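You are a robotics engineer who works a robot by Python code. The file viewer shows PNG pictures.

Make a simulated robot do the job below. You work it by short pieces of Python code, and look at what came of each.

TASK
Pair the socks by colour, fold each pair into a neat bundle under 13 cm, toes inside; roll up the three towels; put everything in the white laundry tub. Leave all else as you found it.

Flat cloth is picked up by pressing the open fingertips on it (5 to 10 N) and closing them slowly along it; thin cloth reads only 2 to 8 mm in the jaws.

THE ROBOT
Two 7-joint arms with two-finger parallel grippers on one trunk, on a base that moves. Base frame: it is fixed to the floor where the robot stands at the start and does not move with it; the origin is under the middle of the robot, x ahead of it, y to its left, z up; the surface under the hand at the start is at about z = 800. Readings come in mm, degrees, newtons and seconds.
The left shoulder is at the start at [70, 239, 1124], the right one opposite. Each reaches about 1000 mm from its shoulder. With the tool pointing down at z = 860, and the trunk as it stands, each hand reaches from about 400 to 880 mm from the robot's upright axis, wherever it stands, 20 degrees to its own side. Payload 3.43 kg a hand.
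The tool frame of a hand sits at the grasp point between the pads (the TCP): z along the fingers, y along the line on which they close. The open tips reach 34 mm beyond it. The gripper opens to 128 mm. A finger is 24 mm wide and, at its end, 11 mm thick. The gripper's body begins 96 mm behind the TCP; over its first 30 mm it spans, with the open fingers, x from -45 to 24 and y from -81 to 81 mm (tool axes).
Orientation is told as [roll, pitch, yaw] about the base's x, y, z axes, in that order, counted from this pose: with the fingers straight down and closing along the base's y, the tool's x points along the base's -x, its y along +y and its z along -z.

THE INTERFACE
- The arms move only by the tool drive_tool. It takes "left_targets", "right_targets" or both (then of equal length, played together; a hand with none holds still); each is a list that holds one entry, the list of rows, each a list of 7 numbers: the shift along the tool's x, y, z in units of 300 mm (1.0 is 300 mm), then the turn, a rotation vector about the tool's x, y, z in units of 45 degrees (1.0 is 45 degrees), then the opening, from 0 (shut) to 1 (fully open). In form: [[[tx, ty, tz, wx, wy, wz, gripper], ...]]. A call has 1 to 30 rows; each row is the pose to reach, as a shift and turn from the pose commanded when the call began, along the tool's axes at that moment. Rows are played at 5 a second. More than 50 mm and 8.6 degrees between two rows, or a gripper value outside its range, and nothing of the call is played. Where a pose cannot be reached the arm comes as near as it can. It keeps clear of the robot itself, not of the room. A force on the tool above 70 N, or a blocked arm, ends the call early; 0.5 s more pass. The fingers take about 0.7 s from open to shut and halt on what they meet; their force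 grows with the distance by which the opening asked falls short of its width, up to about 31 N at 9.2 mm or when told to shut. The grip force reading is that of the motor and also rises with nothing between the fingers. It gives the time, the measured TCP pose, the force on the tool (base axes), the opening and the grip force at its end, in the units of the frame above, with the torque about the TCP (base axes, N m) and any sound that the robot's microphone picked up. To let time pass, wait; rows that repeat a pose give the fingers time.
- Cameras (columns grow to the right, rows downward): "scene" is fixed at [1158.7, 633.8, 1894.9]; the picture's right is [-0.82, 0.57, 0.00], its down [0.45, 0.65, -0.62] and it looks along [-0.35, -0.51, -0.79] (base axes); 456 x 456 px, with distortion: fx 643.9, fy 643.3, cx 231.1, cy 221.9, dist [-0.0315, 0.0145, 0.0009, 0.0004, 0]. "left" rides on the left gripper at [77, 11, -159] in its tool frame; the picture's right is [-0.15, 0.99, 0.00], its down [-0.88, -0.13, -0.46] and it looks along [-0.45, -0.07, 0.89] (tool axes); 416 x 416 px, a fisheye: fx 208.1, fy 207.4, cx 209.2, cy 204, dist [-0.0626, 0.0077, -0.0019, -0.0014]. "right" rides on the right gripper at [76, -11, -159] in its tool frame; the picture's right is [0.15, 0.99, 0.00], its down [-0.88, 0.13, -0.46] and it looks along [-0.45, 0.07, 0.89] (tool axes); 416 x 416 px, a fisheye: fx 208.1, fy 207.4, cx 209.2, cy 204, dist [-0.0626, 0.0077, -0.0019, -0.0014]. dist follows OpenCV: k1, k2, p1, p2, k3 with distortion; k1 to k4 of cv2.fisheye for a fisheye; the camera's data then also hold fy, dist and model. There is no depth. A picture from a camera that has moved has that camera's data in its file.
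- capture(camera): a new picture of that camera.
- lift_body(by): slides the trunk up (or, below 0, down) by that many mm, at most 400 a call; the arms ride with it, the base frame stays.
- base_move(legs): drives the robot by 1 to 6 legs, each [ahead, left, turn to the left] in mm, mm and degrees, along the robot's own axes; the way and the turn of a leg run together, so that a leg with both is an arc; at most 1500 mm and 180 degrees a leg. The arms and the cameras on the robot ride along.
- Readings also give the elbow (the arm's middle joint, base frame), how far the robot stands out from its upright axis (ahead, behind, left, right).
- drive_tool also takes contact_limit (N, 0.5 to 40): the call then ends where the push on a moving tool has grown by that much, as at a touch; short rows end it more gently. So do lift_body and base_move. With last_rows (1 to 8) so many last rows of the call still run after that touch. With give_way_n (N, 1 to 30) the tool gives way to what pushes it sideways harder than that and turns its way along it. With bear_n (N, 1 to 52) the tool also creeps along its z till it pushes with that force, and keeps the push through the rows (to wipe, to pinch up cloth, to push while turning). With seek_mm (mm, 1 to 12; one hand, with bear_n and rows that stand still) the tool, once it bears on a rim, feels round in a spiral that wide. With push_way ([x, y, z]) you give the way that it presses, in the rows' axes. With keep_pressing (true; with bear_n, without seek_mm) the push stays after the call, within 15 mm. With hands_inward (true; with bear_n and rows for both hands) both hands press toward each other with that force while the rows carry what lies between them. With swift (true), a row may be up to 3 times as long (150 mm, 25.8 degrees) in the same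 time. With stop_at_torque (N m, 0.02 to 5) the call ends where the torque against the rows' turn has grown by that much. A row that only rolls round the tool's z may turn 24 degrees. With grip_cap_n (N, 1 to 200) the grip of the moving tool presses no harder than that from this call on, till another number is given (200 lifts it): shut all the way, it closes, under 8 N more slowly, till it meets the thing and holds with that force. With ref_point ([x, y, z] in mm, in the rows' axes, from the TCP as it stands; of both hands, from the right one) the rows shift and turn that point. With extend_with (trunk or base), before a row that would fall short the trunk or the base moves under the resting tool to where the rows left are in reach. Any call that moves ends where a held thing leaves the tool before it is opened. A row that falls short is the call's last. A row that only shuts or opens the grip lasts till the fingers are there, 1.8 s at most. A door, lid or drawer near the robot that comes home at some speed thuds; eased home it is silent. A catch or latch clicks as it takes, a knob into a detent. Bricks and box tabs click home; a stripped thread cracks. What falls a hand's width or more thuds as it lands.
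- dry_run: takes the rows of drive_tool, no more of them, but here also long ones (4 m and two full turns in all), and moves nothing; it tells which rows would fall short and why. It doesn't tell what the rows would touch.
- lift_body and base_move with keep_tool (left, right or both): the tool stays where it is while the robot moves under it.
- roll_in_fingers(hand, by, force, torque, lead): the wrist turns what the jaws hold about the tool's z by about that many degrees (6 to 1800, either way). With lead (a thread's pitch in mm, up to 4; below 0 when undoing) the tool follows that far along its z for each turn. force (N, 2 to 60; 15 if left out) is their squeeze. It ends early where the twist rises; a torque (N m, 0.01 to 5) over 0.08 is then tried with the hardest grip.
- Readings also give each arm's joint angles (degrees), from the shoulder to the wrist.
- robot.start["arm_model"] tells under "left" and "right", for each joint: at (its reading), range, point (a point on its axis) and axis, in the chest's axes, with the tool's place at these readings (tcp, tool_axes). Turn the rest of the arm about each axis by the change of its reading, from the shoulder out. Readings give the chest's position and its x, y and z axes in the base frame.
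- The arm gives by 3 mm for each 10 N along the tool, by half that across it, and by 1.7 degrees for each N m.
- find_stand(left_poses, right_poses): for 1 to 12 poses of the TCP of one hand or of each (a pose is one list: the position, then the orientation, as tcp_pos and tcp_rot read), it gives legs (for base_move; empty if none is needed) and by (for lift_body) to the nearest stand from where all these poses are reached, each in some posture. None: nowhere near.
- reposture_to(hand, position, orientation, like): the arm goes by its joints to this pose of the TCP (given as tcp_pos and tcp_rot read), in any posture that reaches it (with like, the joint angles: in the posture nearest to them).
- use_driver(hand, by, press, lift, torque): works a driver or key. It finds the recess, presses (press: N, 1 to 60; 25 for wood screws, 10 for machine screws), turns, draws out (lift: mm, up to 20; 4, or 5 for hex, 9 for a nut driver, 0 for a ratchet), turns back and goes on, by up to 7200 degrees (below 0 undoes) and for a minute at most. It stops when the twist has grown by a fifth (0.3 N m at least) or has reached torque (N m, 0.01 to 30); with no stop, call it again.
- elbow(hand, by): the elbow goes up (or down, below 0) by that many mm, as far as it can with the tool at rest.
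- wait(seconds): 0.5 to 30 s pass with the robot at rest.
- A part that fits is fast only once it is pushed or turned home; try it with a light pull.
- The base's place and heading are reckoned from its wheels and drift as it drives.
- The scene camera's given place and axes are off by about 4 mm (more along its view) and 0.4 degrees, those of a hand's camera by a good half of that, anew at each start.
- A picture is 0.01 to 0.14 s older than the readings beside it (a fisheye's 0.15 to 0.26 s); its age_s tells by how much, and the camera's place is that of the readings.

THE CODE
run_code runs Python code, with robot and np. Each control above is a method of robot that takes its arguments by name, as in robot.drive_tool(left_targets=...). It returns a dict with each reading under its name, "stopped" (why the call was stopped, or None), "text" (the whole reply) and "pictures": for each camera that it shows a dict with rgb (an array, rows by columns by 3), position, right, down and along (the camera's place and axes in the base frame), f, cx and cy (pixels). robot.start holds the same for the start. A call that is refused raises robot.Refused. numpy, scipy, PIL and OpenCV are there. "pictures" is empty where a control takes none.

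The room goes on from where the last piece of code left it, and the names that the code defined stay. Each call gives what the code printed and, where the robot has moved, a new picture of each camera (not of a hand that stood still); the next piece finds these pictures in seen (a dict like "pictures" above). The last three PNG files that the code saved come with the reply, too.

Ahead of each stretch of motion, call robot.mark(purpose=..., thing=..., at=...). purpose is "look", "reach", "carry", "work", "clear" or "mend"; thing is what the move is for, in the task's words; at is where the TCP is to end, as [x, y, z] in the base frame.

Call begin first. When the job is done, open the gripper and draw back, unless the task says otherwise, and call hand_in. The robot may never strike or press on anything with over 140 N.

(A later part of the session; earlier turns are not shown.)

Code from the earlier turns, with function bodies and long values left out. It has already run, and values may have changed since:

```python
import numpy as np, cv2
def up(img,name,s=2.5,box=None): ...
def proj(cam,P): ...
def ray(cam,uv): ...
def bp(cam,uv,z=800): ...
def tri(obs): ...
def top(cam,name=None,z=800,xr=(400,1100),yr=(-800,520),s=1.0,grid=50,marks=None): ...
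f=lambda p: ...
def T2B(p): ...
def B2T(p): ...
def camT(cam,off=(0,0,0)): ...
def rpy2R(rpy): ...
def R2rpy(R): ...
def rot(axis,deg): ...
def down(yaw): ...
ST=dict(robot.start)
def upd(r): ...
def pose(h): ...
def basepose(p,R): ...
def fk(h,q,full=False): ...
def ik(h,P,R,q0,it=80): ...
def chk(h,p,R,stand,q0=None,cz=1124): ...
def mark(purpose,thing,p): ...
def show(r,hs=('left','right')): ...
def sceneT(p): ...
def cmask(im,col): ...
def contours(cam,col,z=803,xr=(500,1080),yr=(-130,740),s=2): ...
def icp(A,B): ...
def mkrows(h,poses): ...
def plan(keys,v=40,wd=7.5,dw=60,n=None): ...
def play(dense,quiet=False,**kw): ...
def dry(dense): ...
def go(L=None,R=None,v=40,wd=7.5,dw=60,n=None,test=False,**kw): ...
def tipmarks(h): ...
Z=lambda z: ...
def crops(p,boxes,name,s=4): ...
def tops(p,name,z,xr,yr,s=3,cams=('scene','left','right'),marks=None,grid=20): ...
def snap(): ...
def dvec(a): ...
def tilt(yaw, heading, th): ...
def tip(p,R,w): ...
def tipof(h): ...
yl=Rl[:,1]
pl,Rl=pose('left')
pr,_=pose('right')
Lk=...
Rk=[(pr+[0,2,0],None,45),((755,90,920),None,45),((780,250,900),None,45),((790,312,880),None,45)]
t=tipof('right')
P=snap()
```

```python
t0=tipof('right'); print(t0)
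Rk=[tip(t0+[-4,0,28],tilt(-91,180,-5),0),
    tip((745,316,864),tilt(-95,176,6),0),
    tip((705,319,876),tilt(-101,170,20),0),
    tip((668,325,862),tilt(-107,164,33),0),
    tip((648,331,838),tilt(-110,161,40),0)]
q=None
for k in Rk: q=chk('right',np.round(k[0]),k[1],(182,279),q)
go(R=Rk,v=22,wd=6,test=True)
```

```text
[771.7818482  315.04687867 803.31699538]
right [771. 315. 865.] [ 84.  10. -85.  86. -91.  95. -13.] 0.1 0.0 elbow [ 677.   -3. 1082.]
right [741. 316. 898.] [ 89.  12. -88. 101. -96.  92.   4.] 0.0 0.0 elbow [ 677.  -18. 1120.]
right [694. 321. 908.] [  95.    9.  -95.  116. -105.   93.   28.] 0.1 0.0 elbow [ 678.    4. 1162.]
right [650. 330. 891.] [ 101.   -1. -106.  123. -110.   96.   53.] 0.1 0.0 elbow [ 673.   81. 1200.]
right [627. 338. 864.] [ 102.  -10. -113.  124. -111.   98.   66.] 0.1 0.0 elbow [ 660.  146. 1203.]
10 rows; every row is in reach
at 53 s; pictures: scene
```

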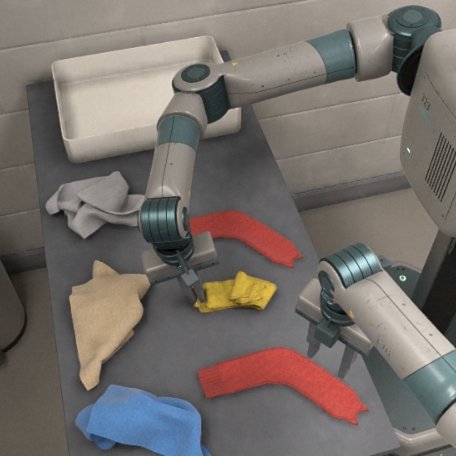

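```python
mark('work','yellow socks',Rk[-1][0])
r=go(R=Rk,v=20,wd=5)
P=snap()
crops(P,[('scene',(170,220,350,360))],'a.png',5)
crops(P,[('right',(90,70,330,270)),('left',(0,90,220,290))],'b.png',3.3)
```

```text
>> ["right joints allow a turn about the tool's z of: [110.0, -180.0]"]
t 56.3 stopped None
  right [626.2 337.6 862.9] [  39.6    0.6 -109.4] w 4.2 g 30.8 F [ 0.8 -0.1  1.3] q [ 101.   -9. -111.  125. -112.  101.   65.]
at 56 s; pictures: scene, right, a.png, b.png
```

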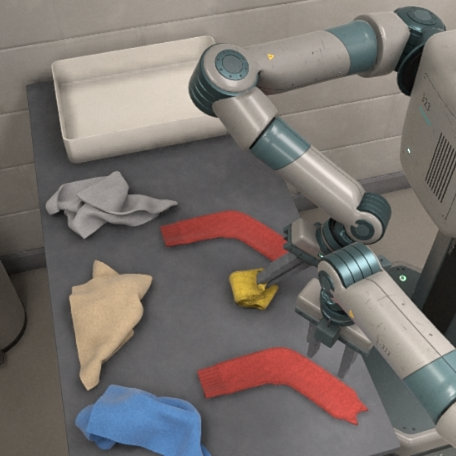

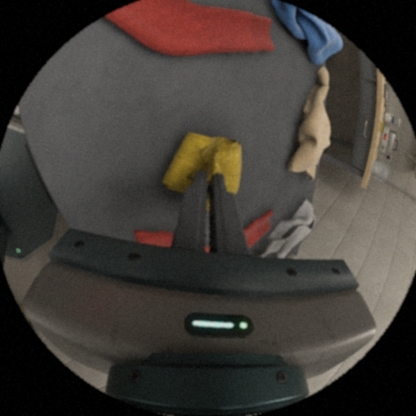

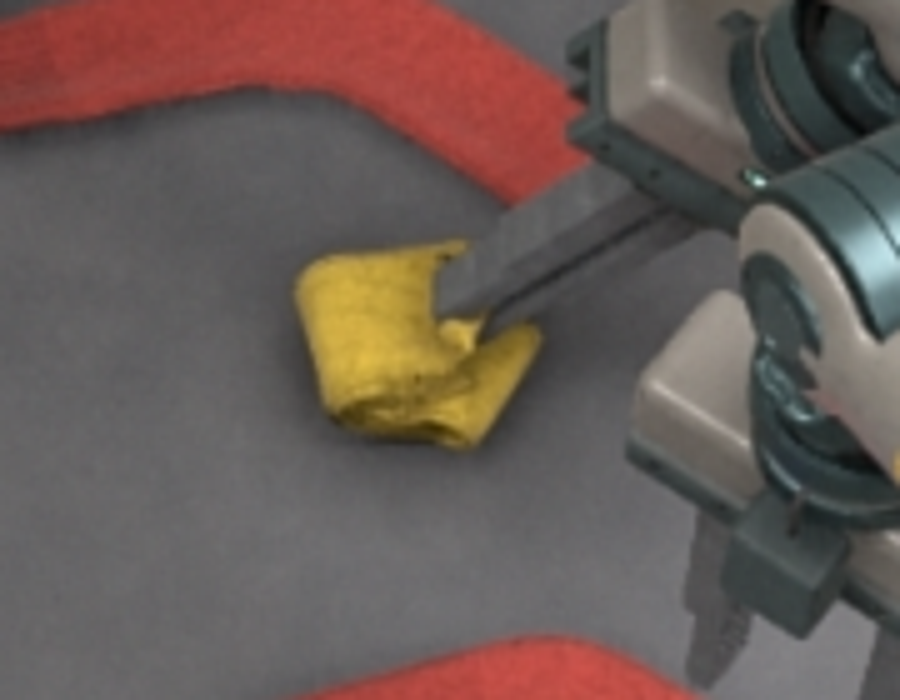

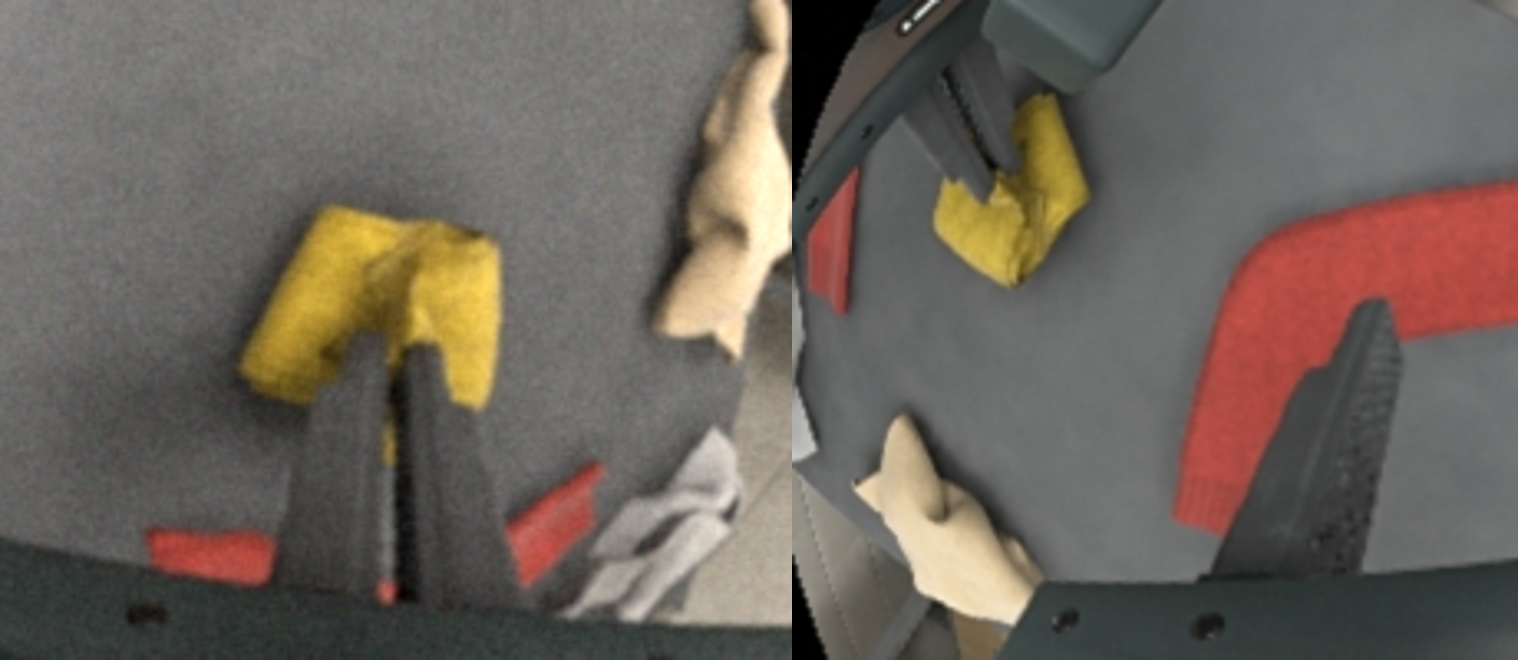

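```python
tops(P,'c.png',815,(570,730),(260,410),3.6,marks=tipmarks('right'))
crops(P,[('scene',(215,255,295,320))],'a.png',10)
crops(P,[('right',(150,120,260,210)),('left',(25,105,115,195))],'b.png',7.5)
```

```text
at 56 s; pictures: c.png, a.png, b.png
```

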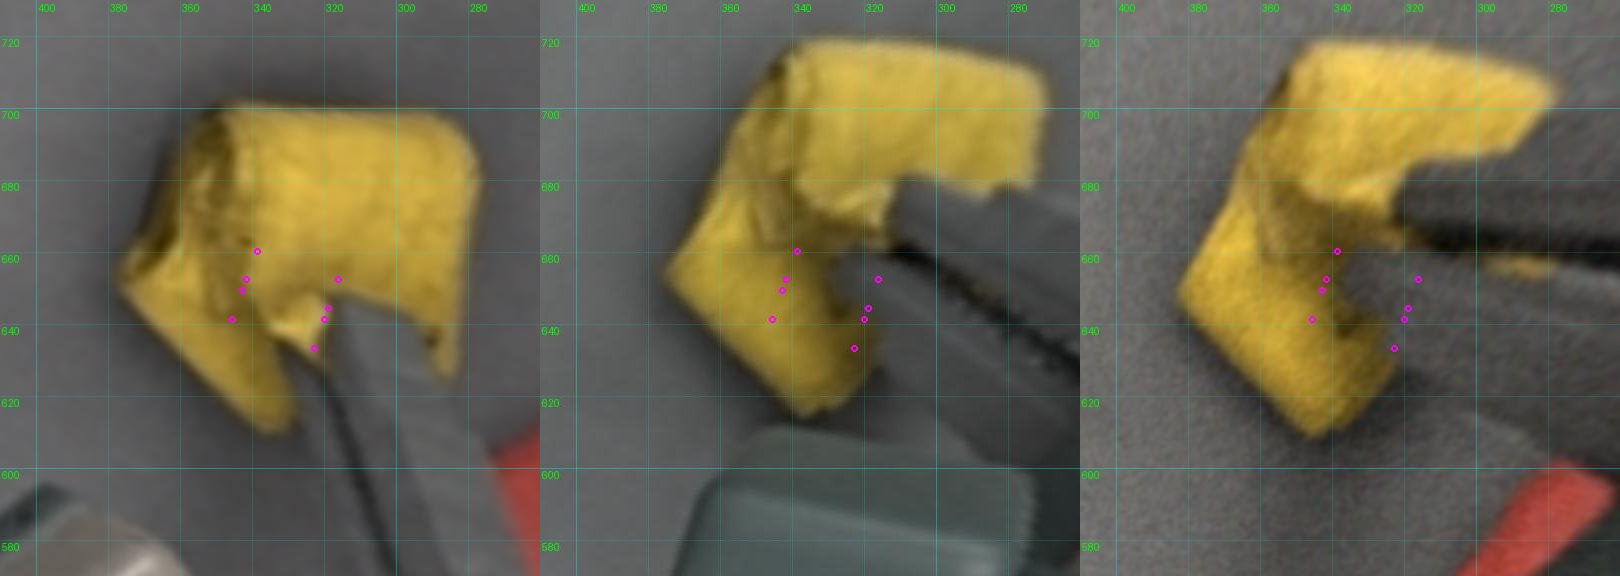

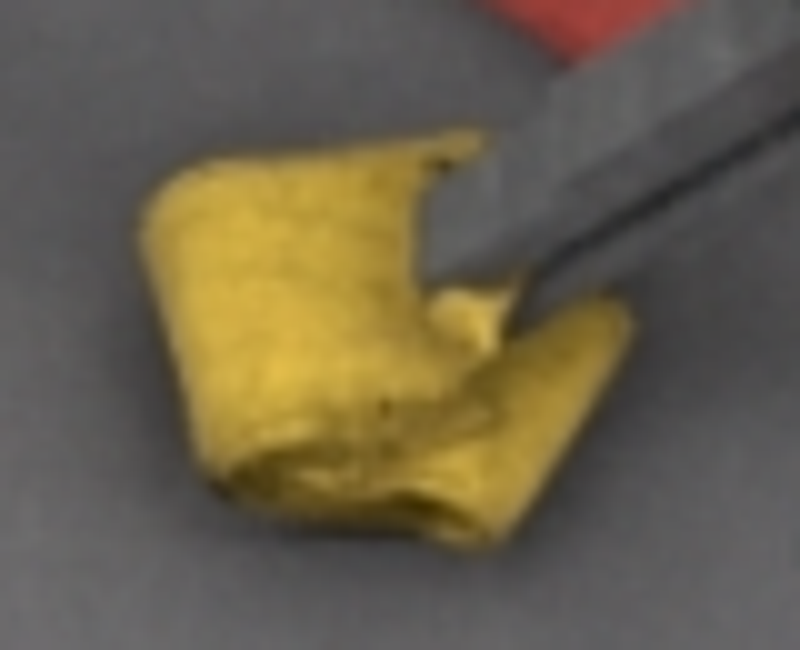

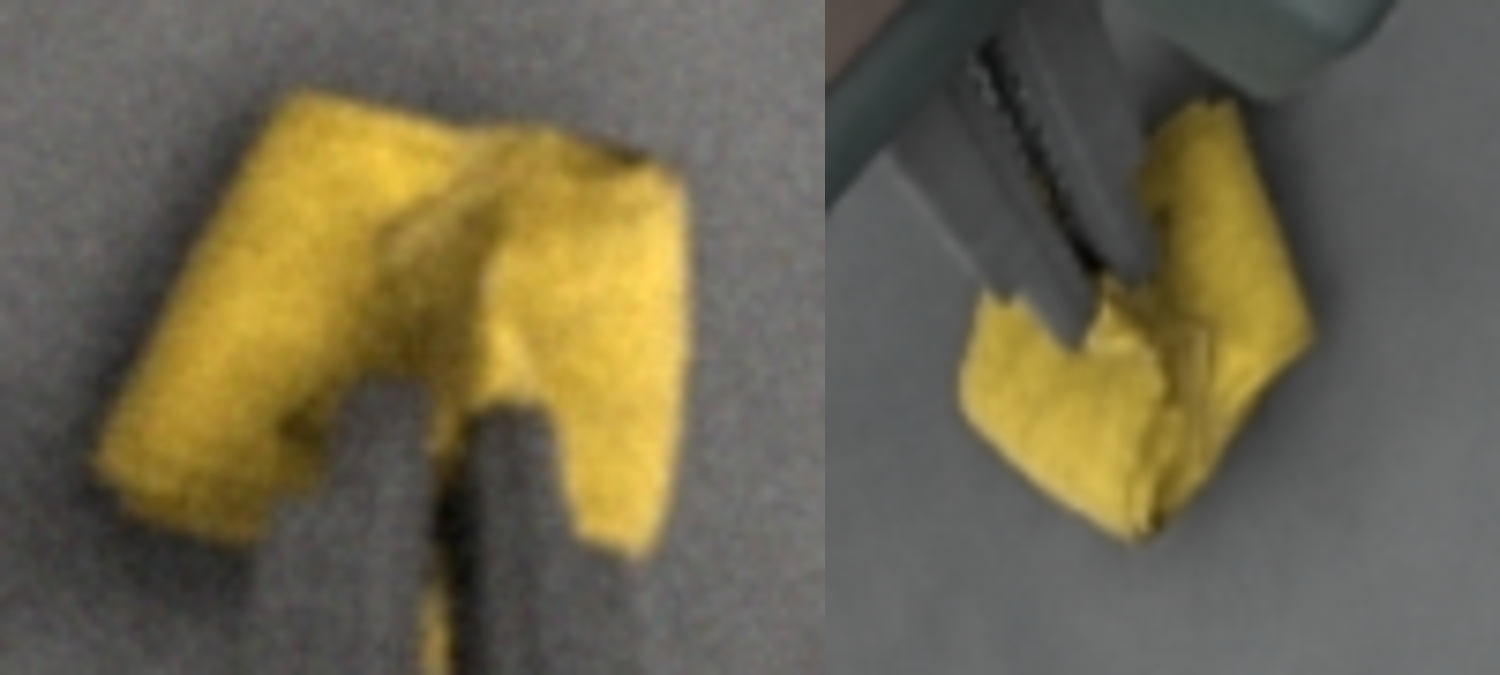

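```python
k=tip((635,340,832),tilt(-115,156,42),0)
mark('work','yellow socks',k[0])
r=go(R=[k],n=[4])
P=snap()
tops(P,'c.png',815,(570,730),(260,410),3.6,marks=tipmarks('right'))
crops(P,[('scene',(215,255,295,320))],'a.png',10)
crops(P,[('right',(150,120,260,210)),('left',(25,105,115,195))],'b.png',7.5)
```

```text
>> ["right joints allow a turn about the tool's z of: [100.0, -140.0]"]
t 57.6 stopped None
  right [614.3 349.2 856.4] [  42.2    0.5 -114.6] w 4.0 g 30.6 F [0.8 0.3 1.2] q [ 102.  -15. -114.  122. -108.  101.   72.]
at 59 s; pictures: scene, right, c.png, a.png, b.png
```

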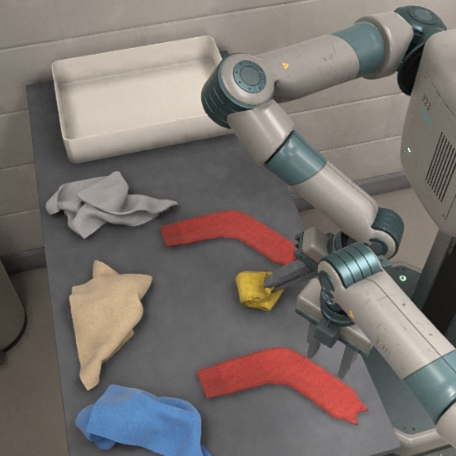

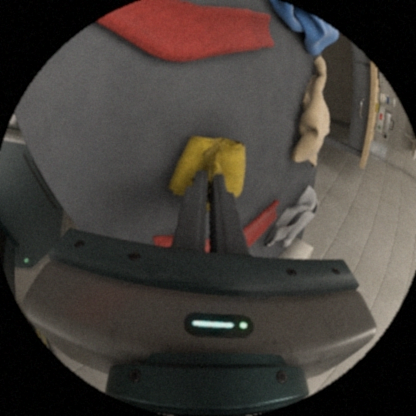

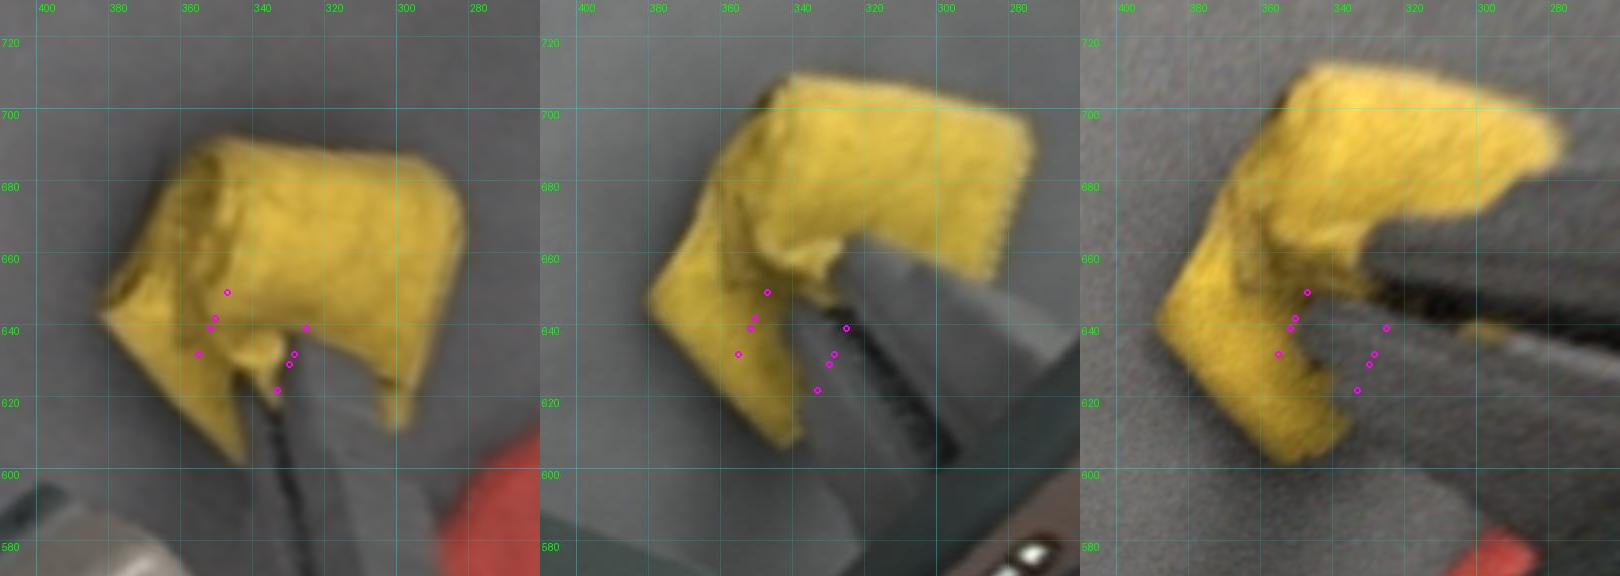

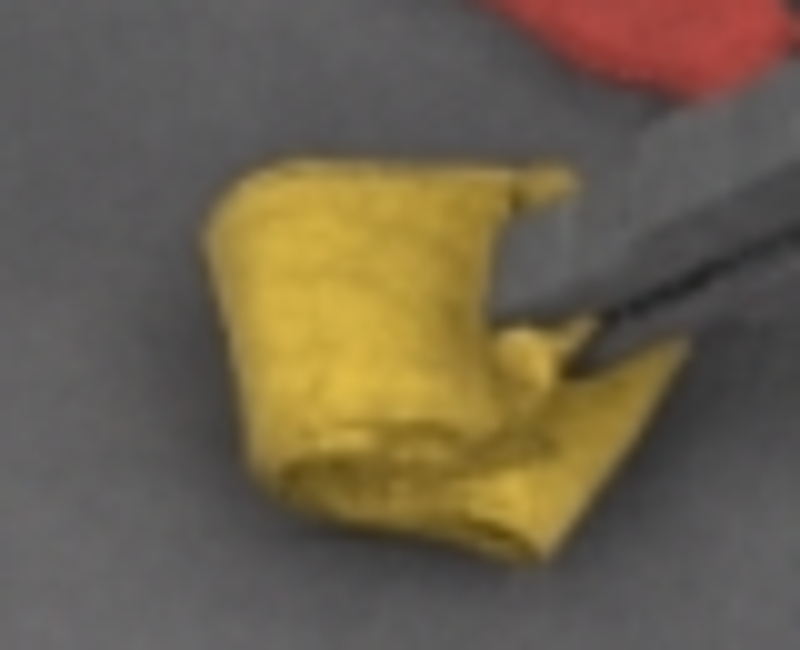

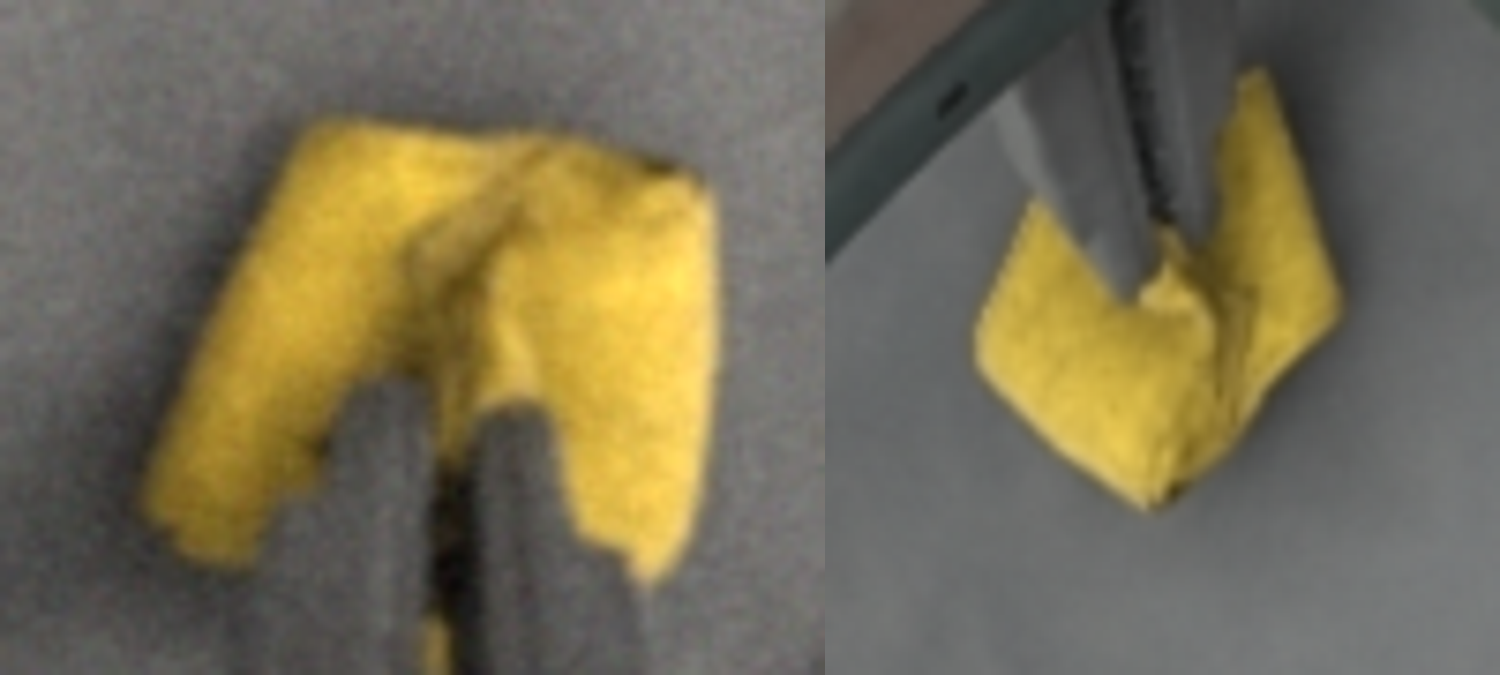

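```python
pr,Rr_=pose('right'); y=Rr_[:,1]; z=Rr_[:,2]; print(y,z)
mark('clear','yellow socks',(660,335,900))
Rk=[(pr+9*y,None,22),(pr+12*y-22*z+Z(3),tilt(-115,156,39),28),tip((625,340,875),tilt(-115,156,25),45),((658,332,905),down(-116),105)]
go(R=Rk,n=[2,3,2,3],test=True)
r=go(R=Rk,n=[2,3,2,3])
P=snap()
tops(P,'c.png',815,(570,730),(260,410),3.6,marks=tipmarks('right'))
crops(P,[('scene',(215,255,295,320))],'a.png',10)
crops(P,[('right',(150,100,260,210)),('left',(25,105,115,195))],'b.png',7.5)
```

```text
[ 0.67112614 -0.31371248  0.67169501] [ 0.61344373 -0.27374648 -0.74077639]
11 rows; every row is in reach
   >> ["right joints allow a turn about the tool's z of: [140.0, -200.0]"]
t 62.8 stopped None
  right [658.1 331.4 905.4] [  -0.3    0.4 -116.1] w 105.0 g 0.0 F [-0.1  0.4 -0.4] q [ 96.  11. -94. 111. -85.  85.  35.]
at 63 s; pictures: scene, right, c.png, a.png, b.png
```

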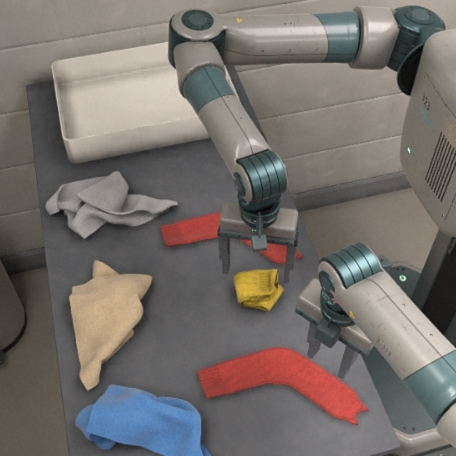

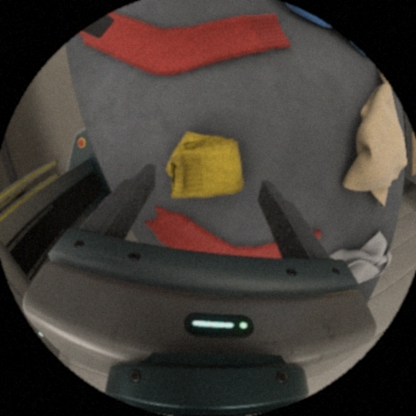

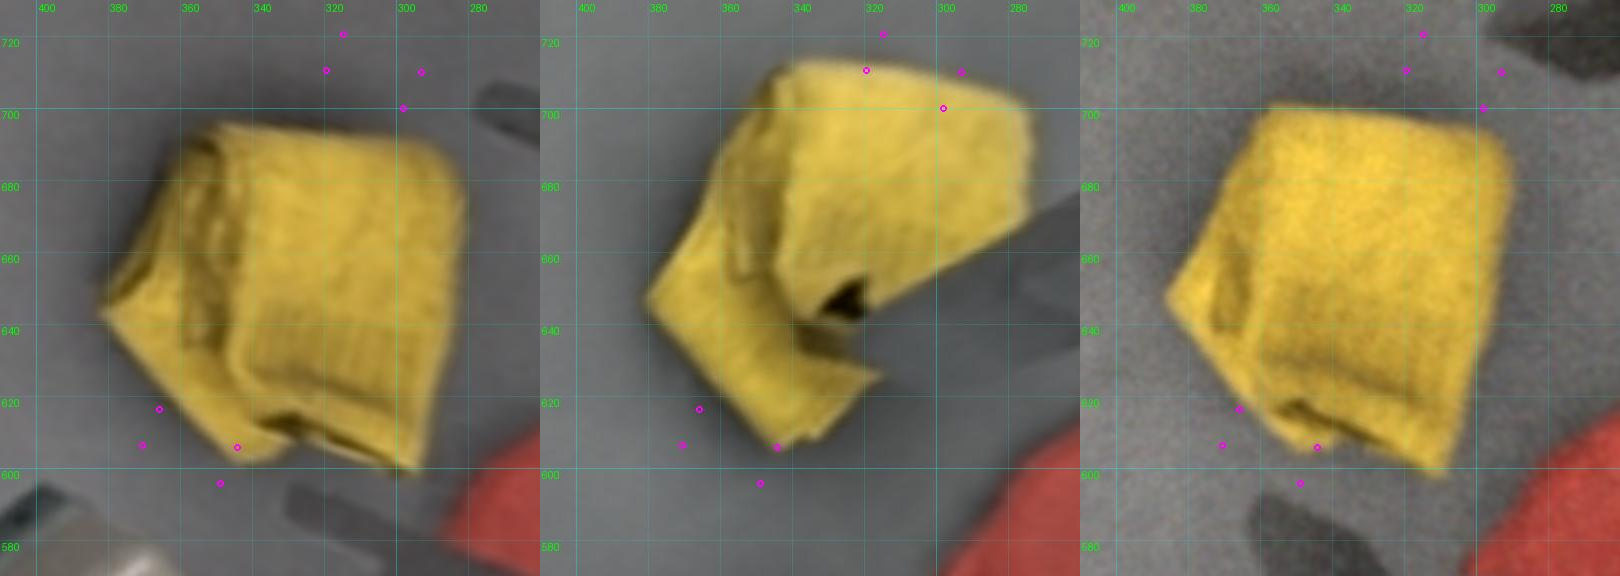

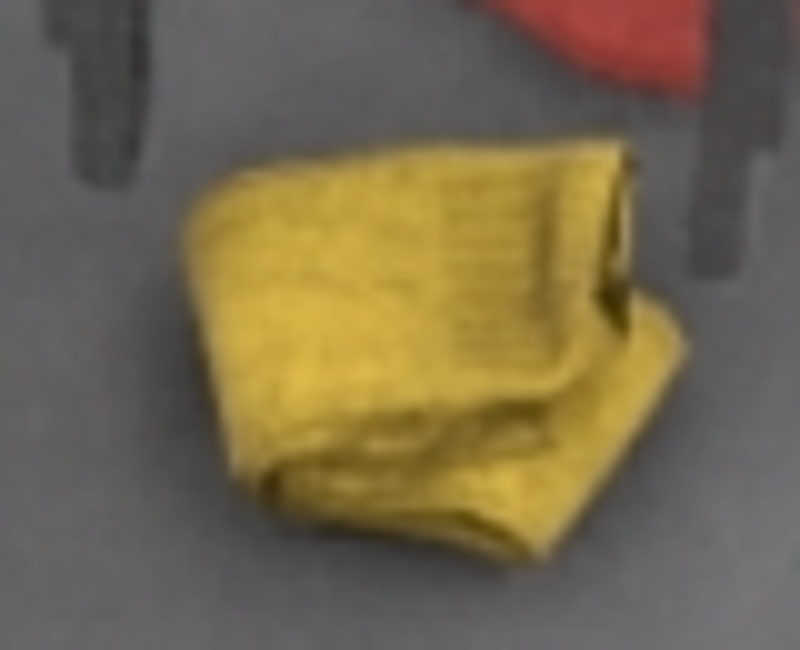

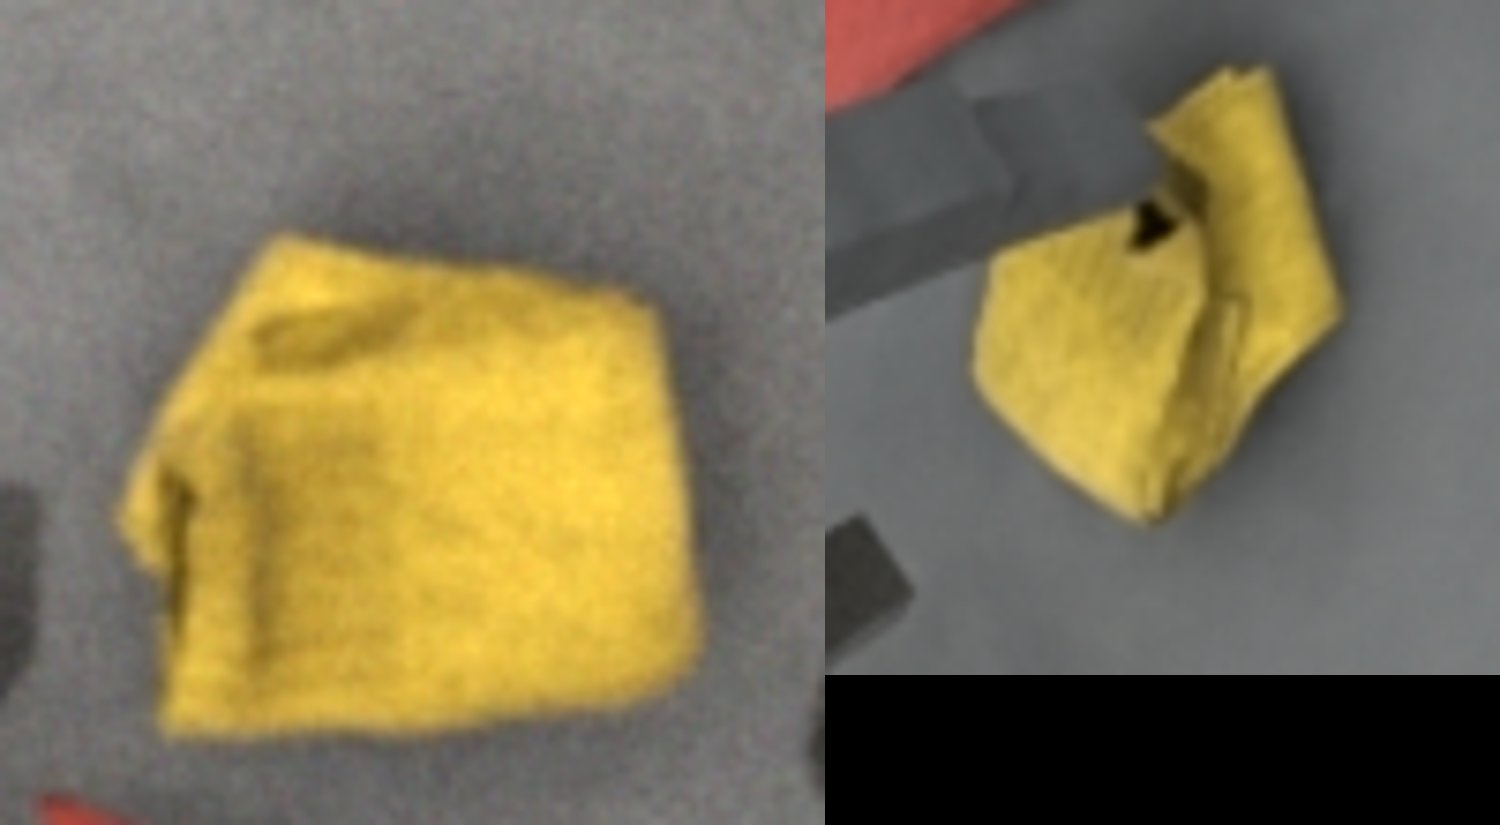

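```python
mark('reach','yellow sock bundle',(650,338,838))
Rk=[((651,338,888),down(-20),104),((651,338,838),down(-20),102)]
go(R=Rk,wd=8.3,v=25,test=True)
r=go(R=Rk,wd=8.3,v=25,quiet=True)
r=go(R=[(None,None,46),(None,None,46)],n=[7,1])
P=snap()
crops(P,[('scene',(215,255,295,320))],'a.png',10)
crops(P,[('right',(150,110,270,230)),('left',(25,105,115,195))],'b.png',7)
```

```text
14 rows; every row is in reach
   >> ["right joints allow a turn about the tool's z of: [230.0, -110.0]"]
   >> ["right joints allow a turn about the tool's z of: [230.0, -110.0]"]
t 68.7 stopped None
  right [651.5 338.1 837.6] [ -0.5  -0.1 -20.2] w 44.4 g 0.4 F [0.2 0.3 0.5] q [ 89.   9. -96. 110. -93.  84. -59.]
at 69 s; pictures: scene, right, a.png, b.png
```

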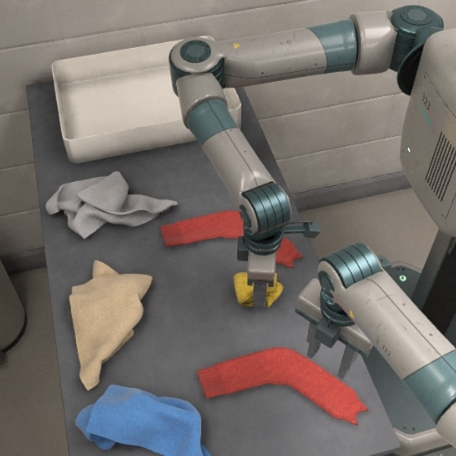

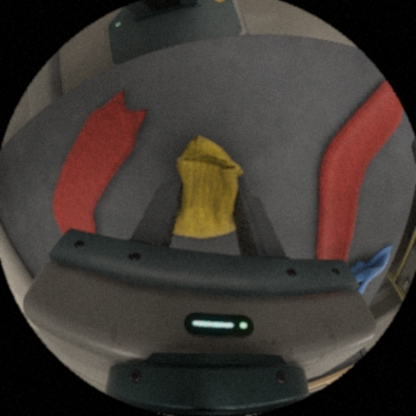

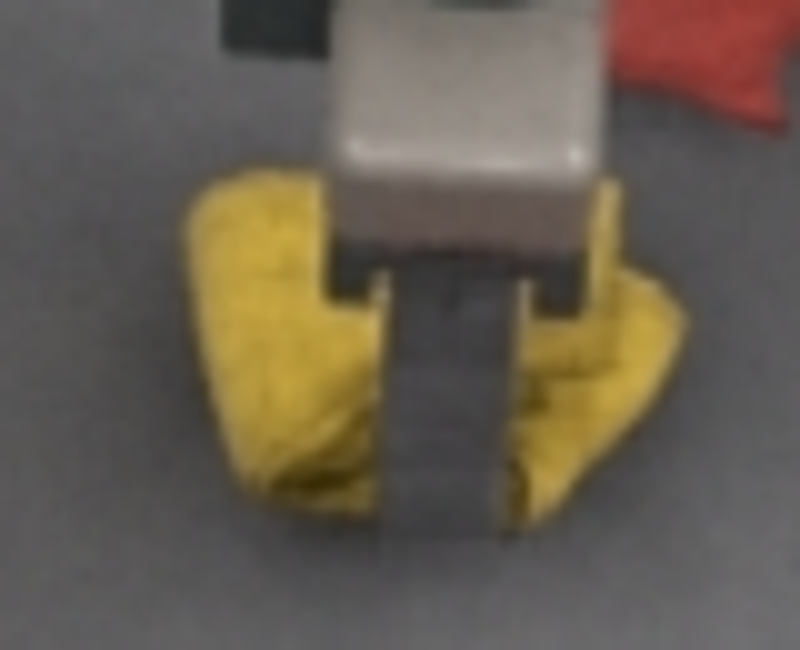

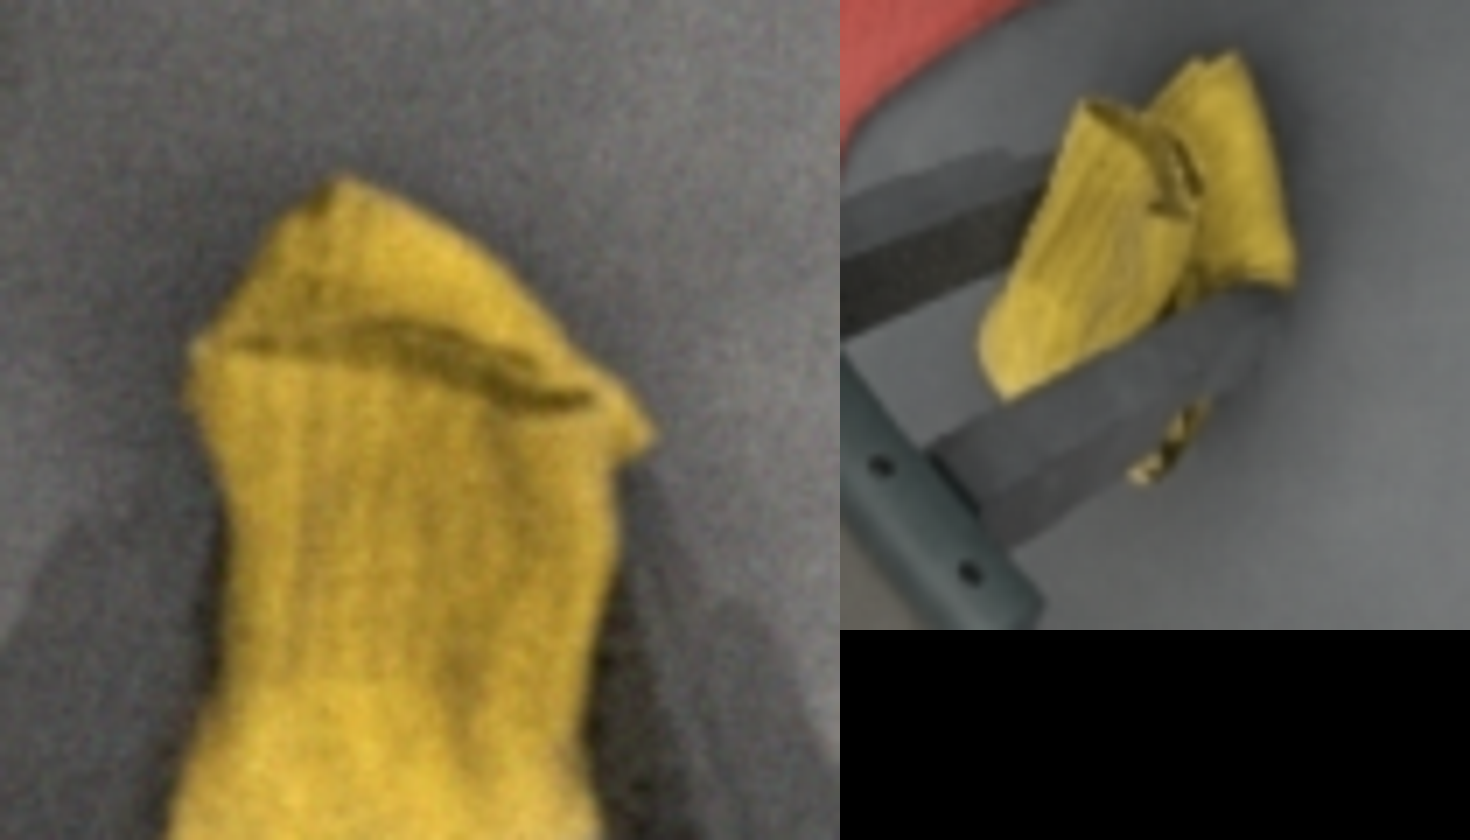

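```python
mark('carry','yellow sock bundle',(900,-320,845))
r=go(R=[(None,None,34),(None,None,34)],n=[2,1])
pr,_=pose('right')
r=go(R=[(pr+[5,-8,45],down(-23),34)],n=[4])
P=snap()
crops(P,[('scene',(205,235,305,320))],'a.png',8)
crops(P,[('right',(150,110,270,230)),('left',(5,105,115,195))],'b.png',7)
```

```text
>> ["right joints allow a turn about the tool's z of: [230.0, -110.0]"]
t 69.9 stopped None
  right [651.2 337.9 838.2] [ -0.2  -0.3 -20.2] w 34.0 g 1.0 F [0.2 0.2 0.5] q [ 89.   9. -96. 111. -94.  84. -59.]
   >> ["right joints allow a turn about the tool's z of: [230.0, -110.0]"]
t 71.2 stopped None
  right [655.7 329.9 882.8] [ -0.1  -0.2 -22.8] w 33.8 g 0.6 F [ 0.2  0.4 -0.4] q [ 94.  10. -94. 111. -88.  86. -57.]
at 71 s; pictures: scene, right, a.png, b.png
```

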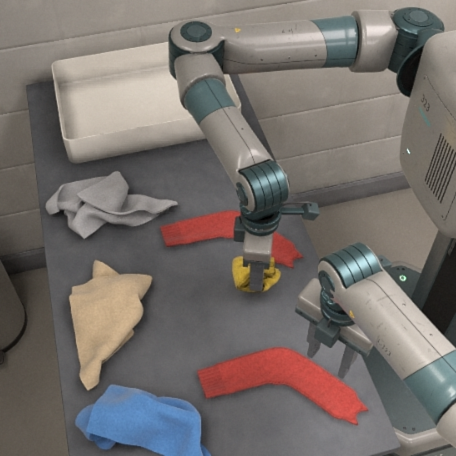

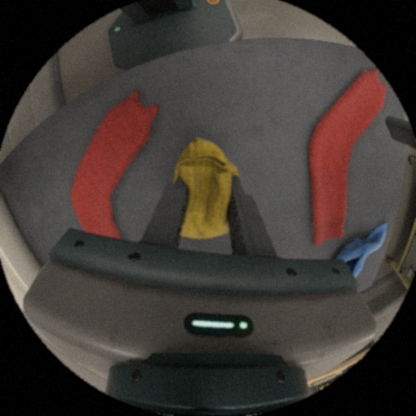

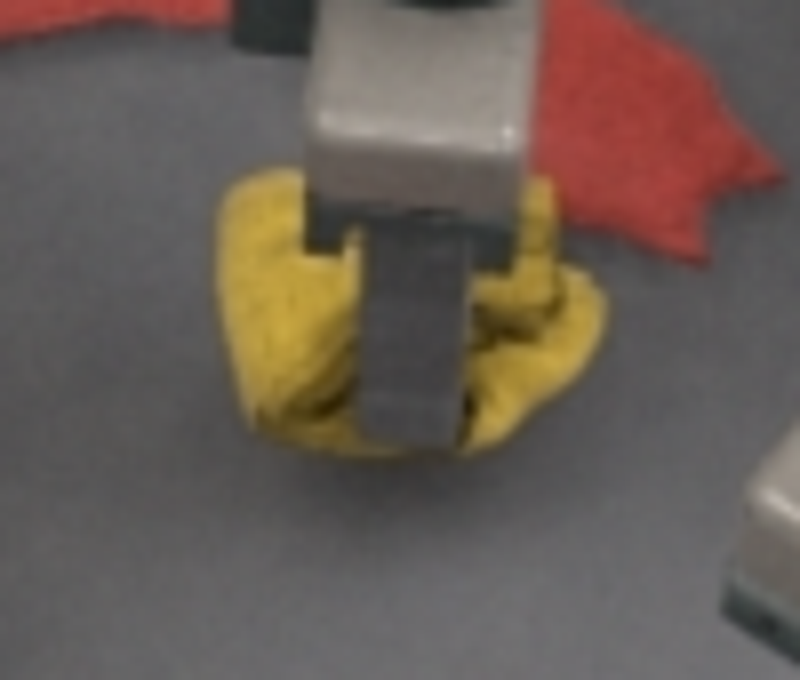

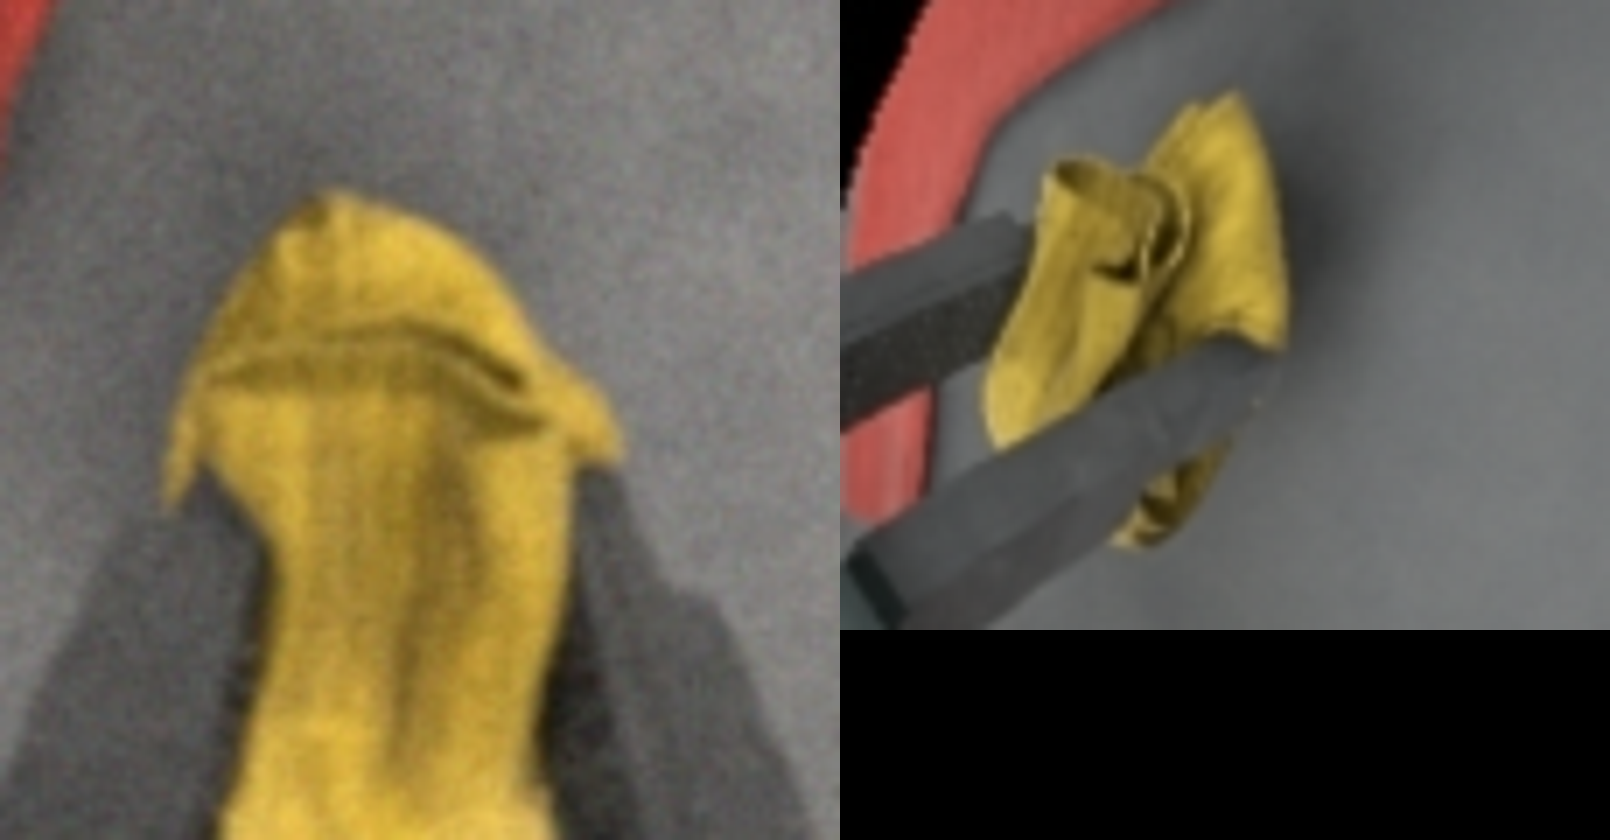

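```python
Rk=[((670,290,930),down(-30),27),((780,30,975),down(-58),27),((875,-230,970),down(-84),27),((897,-315,935),down(-90),27),((898,-318,868),down(-90),27)]
q=None
for k in Rk: q=chk('right',np.round(k[0]),k[1],(182,279),q)
go(R=Rk,v=[25,38,38,30,22],test=True)
r=go(R=Rk,v=[25,38,38,30,22])
print(B2T(ST['right_elbow']),ST['stands out'])
P=snap()
crops(P,[('scene',(30,20,260,180))],'a.png',4)
tops(P,'c.png',805,(760,1000),(-420,-100),3,cams=('right',),marks=tipmarks('right'))
```

```text
right [670 290 930] [ 97.  16. -92. 112. -83.  87. -55.] 0.0 0.0 elbow [ 669.  -48. 1180.]
right [780  30 975] [103.  44. -96. 102. -80.  91. -64.] 0.0 0.0 elbow [ 572. -237. 1199.]
right [ 875 -230  970] [ 103.   51. -101.   64.  -82.   93.  -83.] 0.0 0.0 elbow [ 540. -273. 1186.]
right [ 897 -315  935] [  98.   47. -102.   42.  -82.   90.  -95.] 0.0 0.0 elbow [ 565. -252. 1164.]
right [ 898 -318  868] [  92.   47. -101.   42.  -82.   85.  -96.] 0.1 0.0 elbow [ 567. -252. 1129.]
24 rows; every row is in reach
   >> ["right joints allow a turn about the tool's z of: [270.0, -70.0]"]
t 77.5 stopped None
  right [ 897.1 -318.7  864.8] [ -0.3   0.  -90.2] w 27.2 g 0.1 F [-0.   0.4  0.1] q [ 89.  48. -92.  43. -88.  88. -95.]
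[ 562.17794763 -253.66898747 1117.        ] [780.0, 300.0, 660.0, 640.0]
at 77 s; pictures: scene, right, a.png, c.png
```

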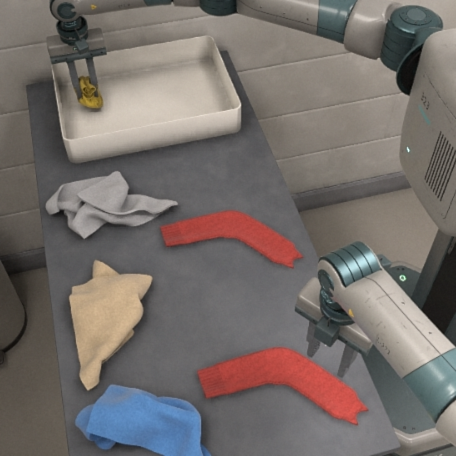

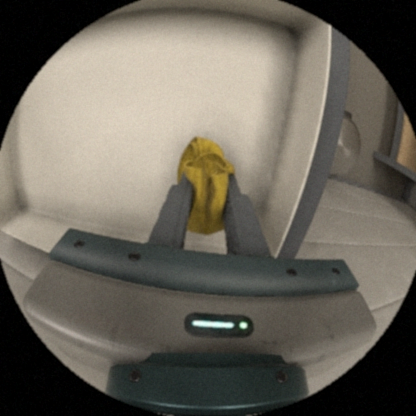

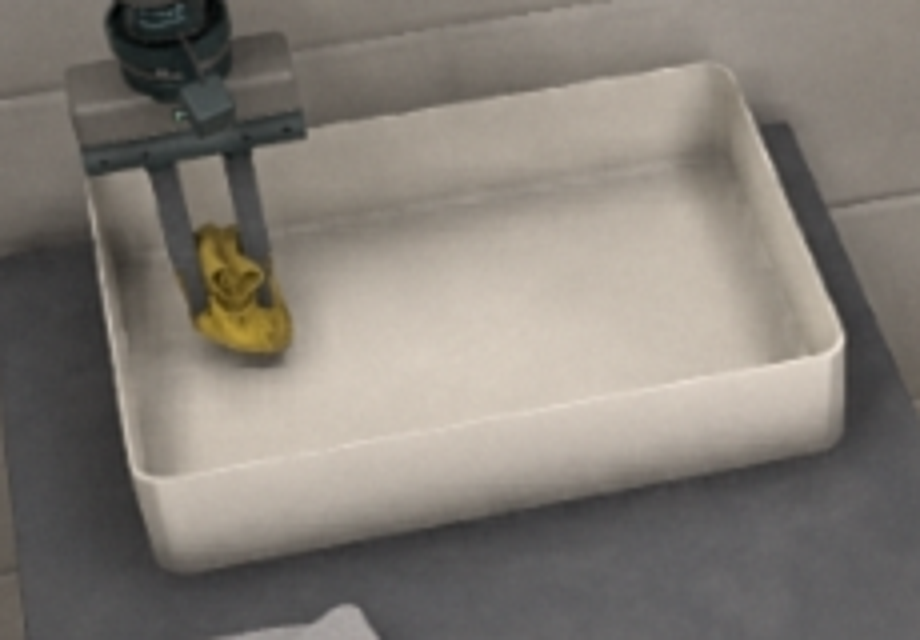

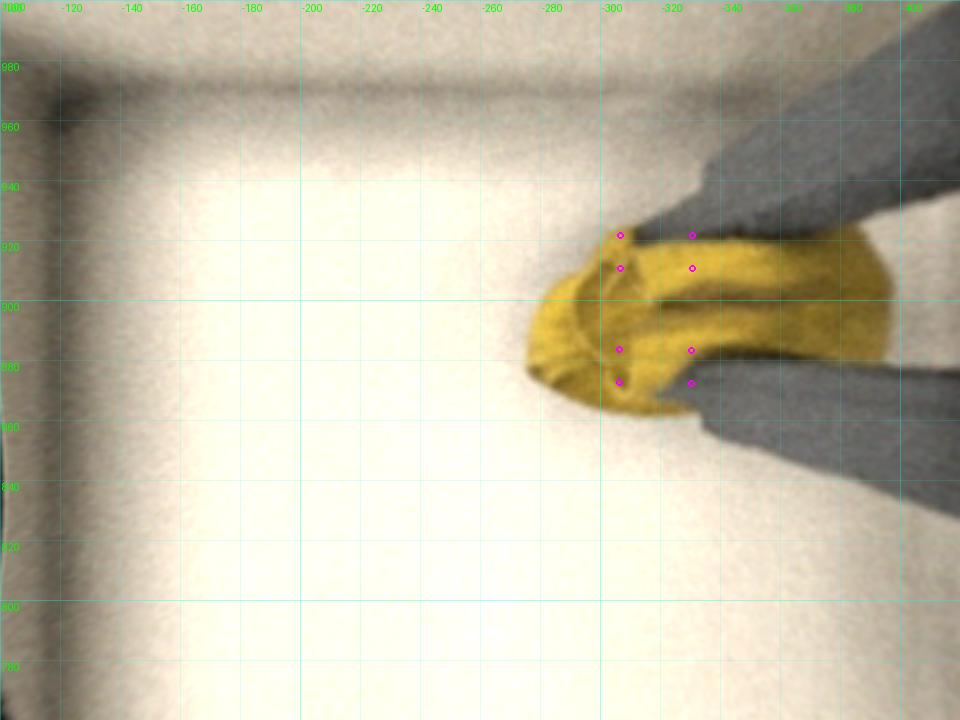

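```python
r=go(R=[((904,-318,849),None,27)],n=[3])
mark('clear','yellow sock bundle',(890,-290,945))
r=go(R=[((904,-318,849),None,66),((903,-316,900),None,66),((890,-290,945),None,60)],n=[4,3,2])
P=snap()
crops(P,[('scene',(60,60,140,140))],'a.png',9)
crops(P,[('right',(150,130,290,260))],'b.png',6)
```

```text
>> ["right joints allow a turn about the tool's z of: [270.0, -70.0]"]
t 78.5 stopped None
  right [ 904.4 -318.1  848.9] [ -0.3   0.1 -90.1] w 27.2 g 0.7 F [-0.1  0.3  1. ] q [ 88.  46. -92.  39. -88.  86. -97.]
   >> ["right joints allow a turn about the tool's z of: [260.0, -80.0]"]
t 85.8 stopped None
  right [ 889.8 -290.7  945. ] [ -0.4   0.1 -90.2] w 60.4 g 0.2 F [-0.4  0.3 -0.5] q [ 97.  50. -94.  51. -87.  94. -89.]
at 86 s; pictures: scene, right, a.png, b.png
```

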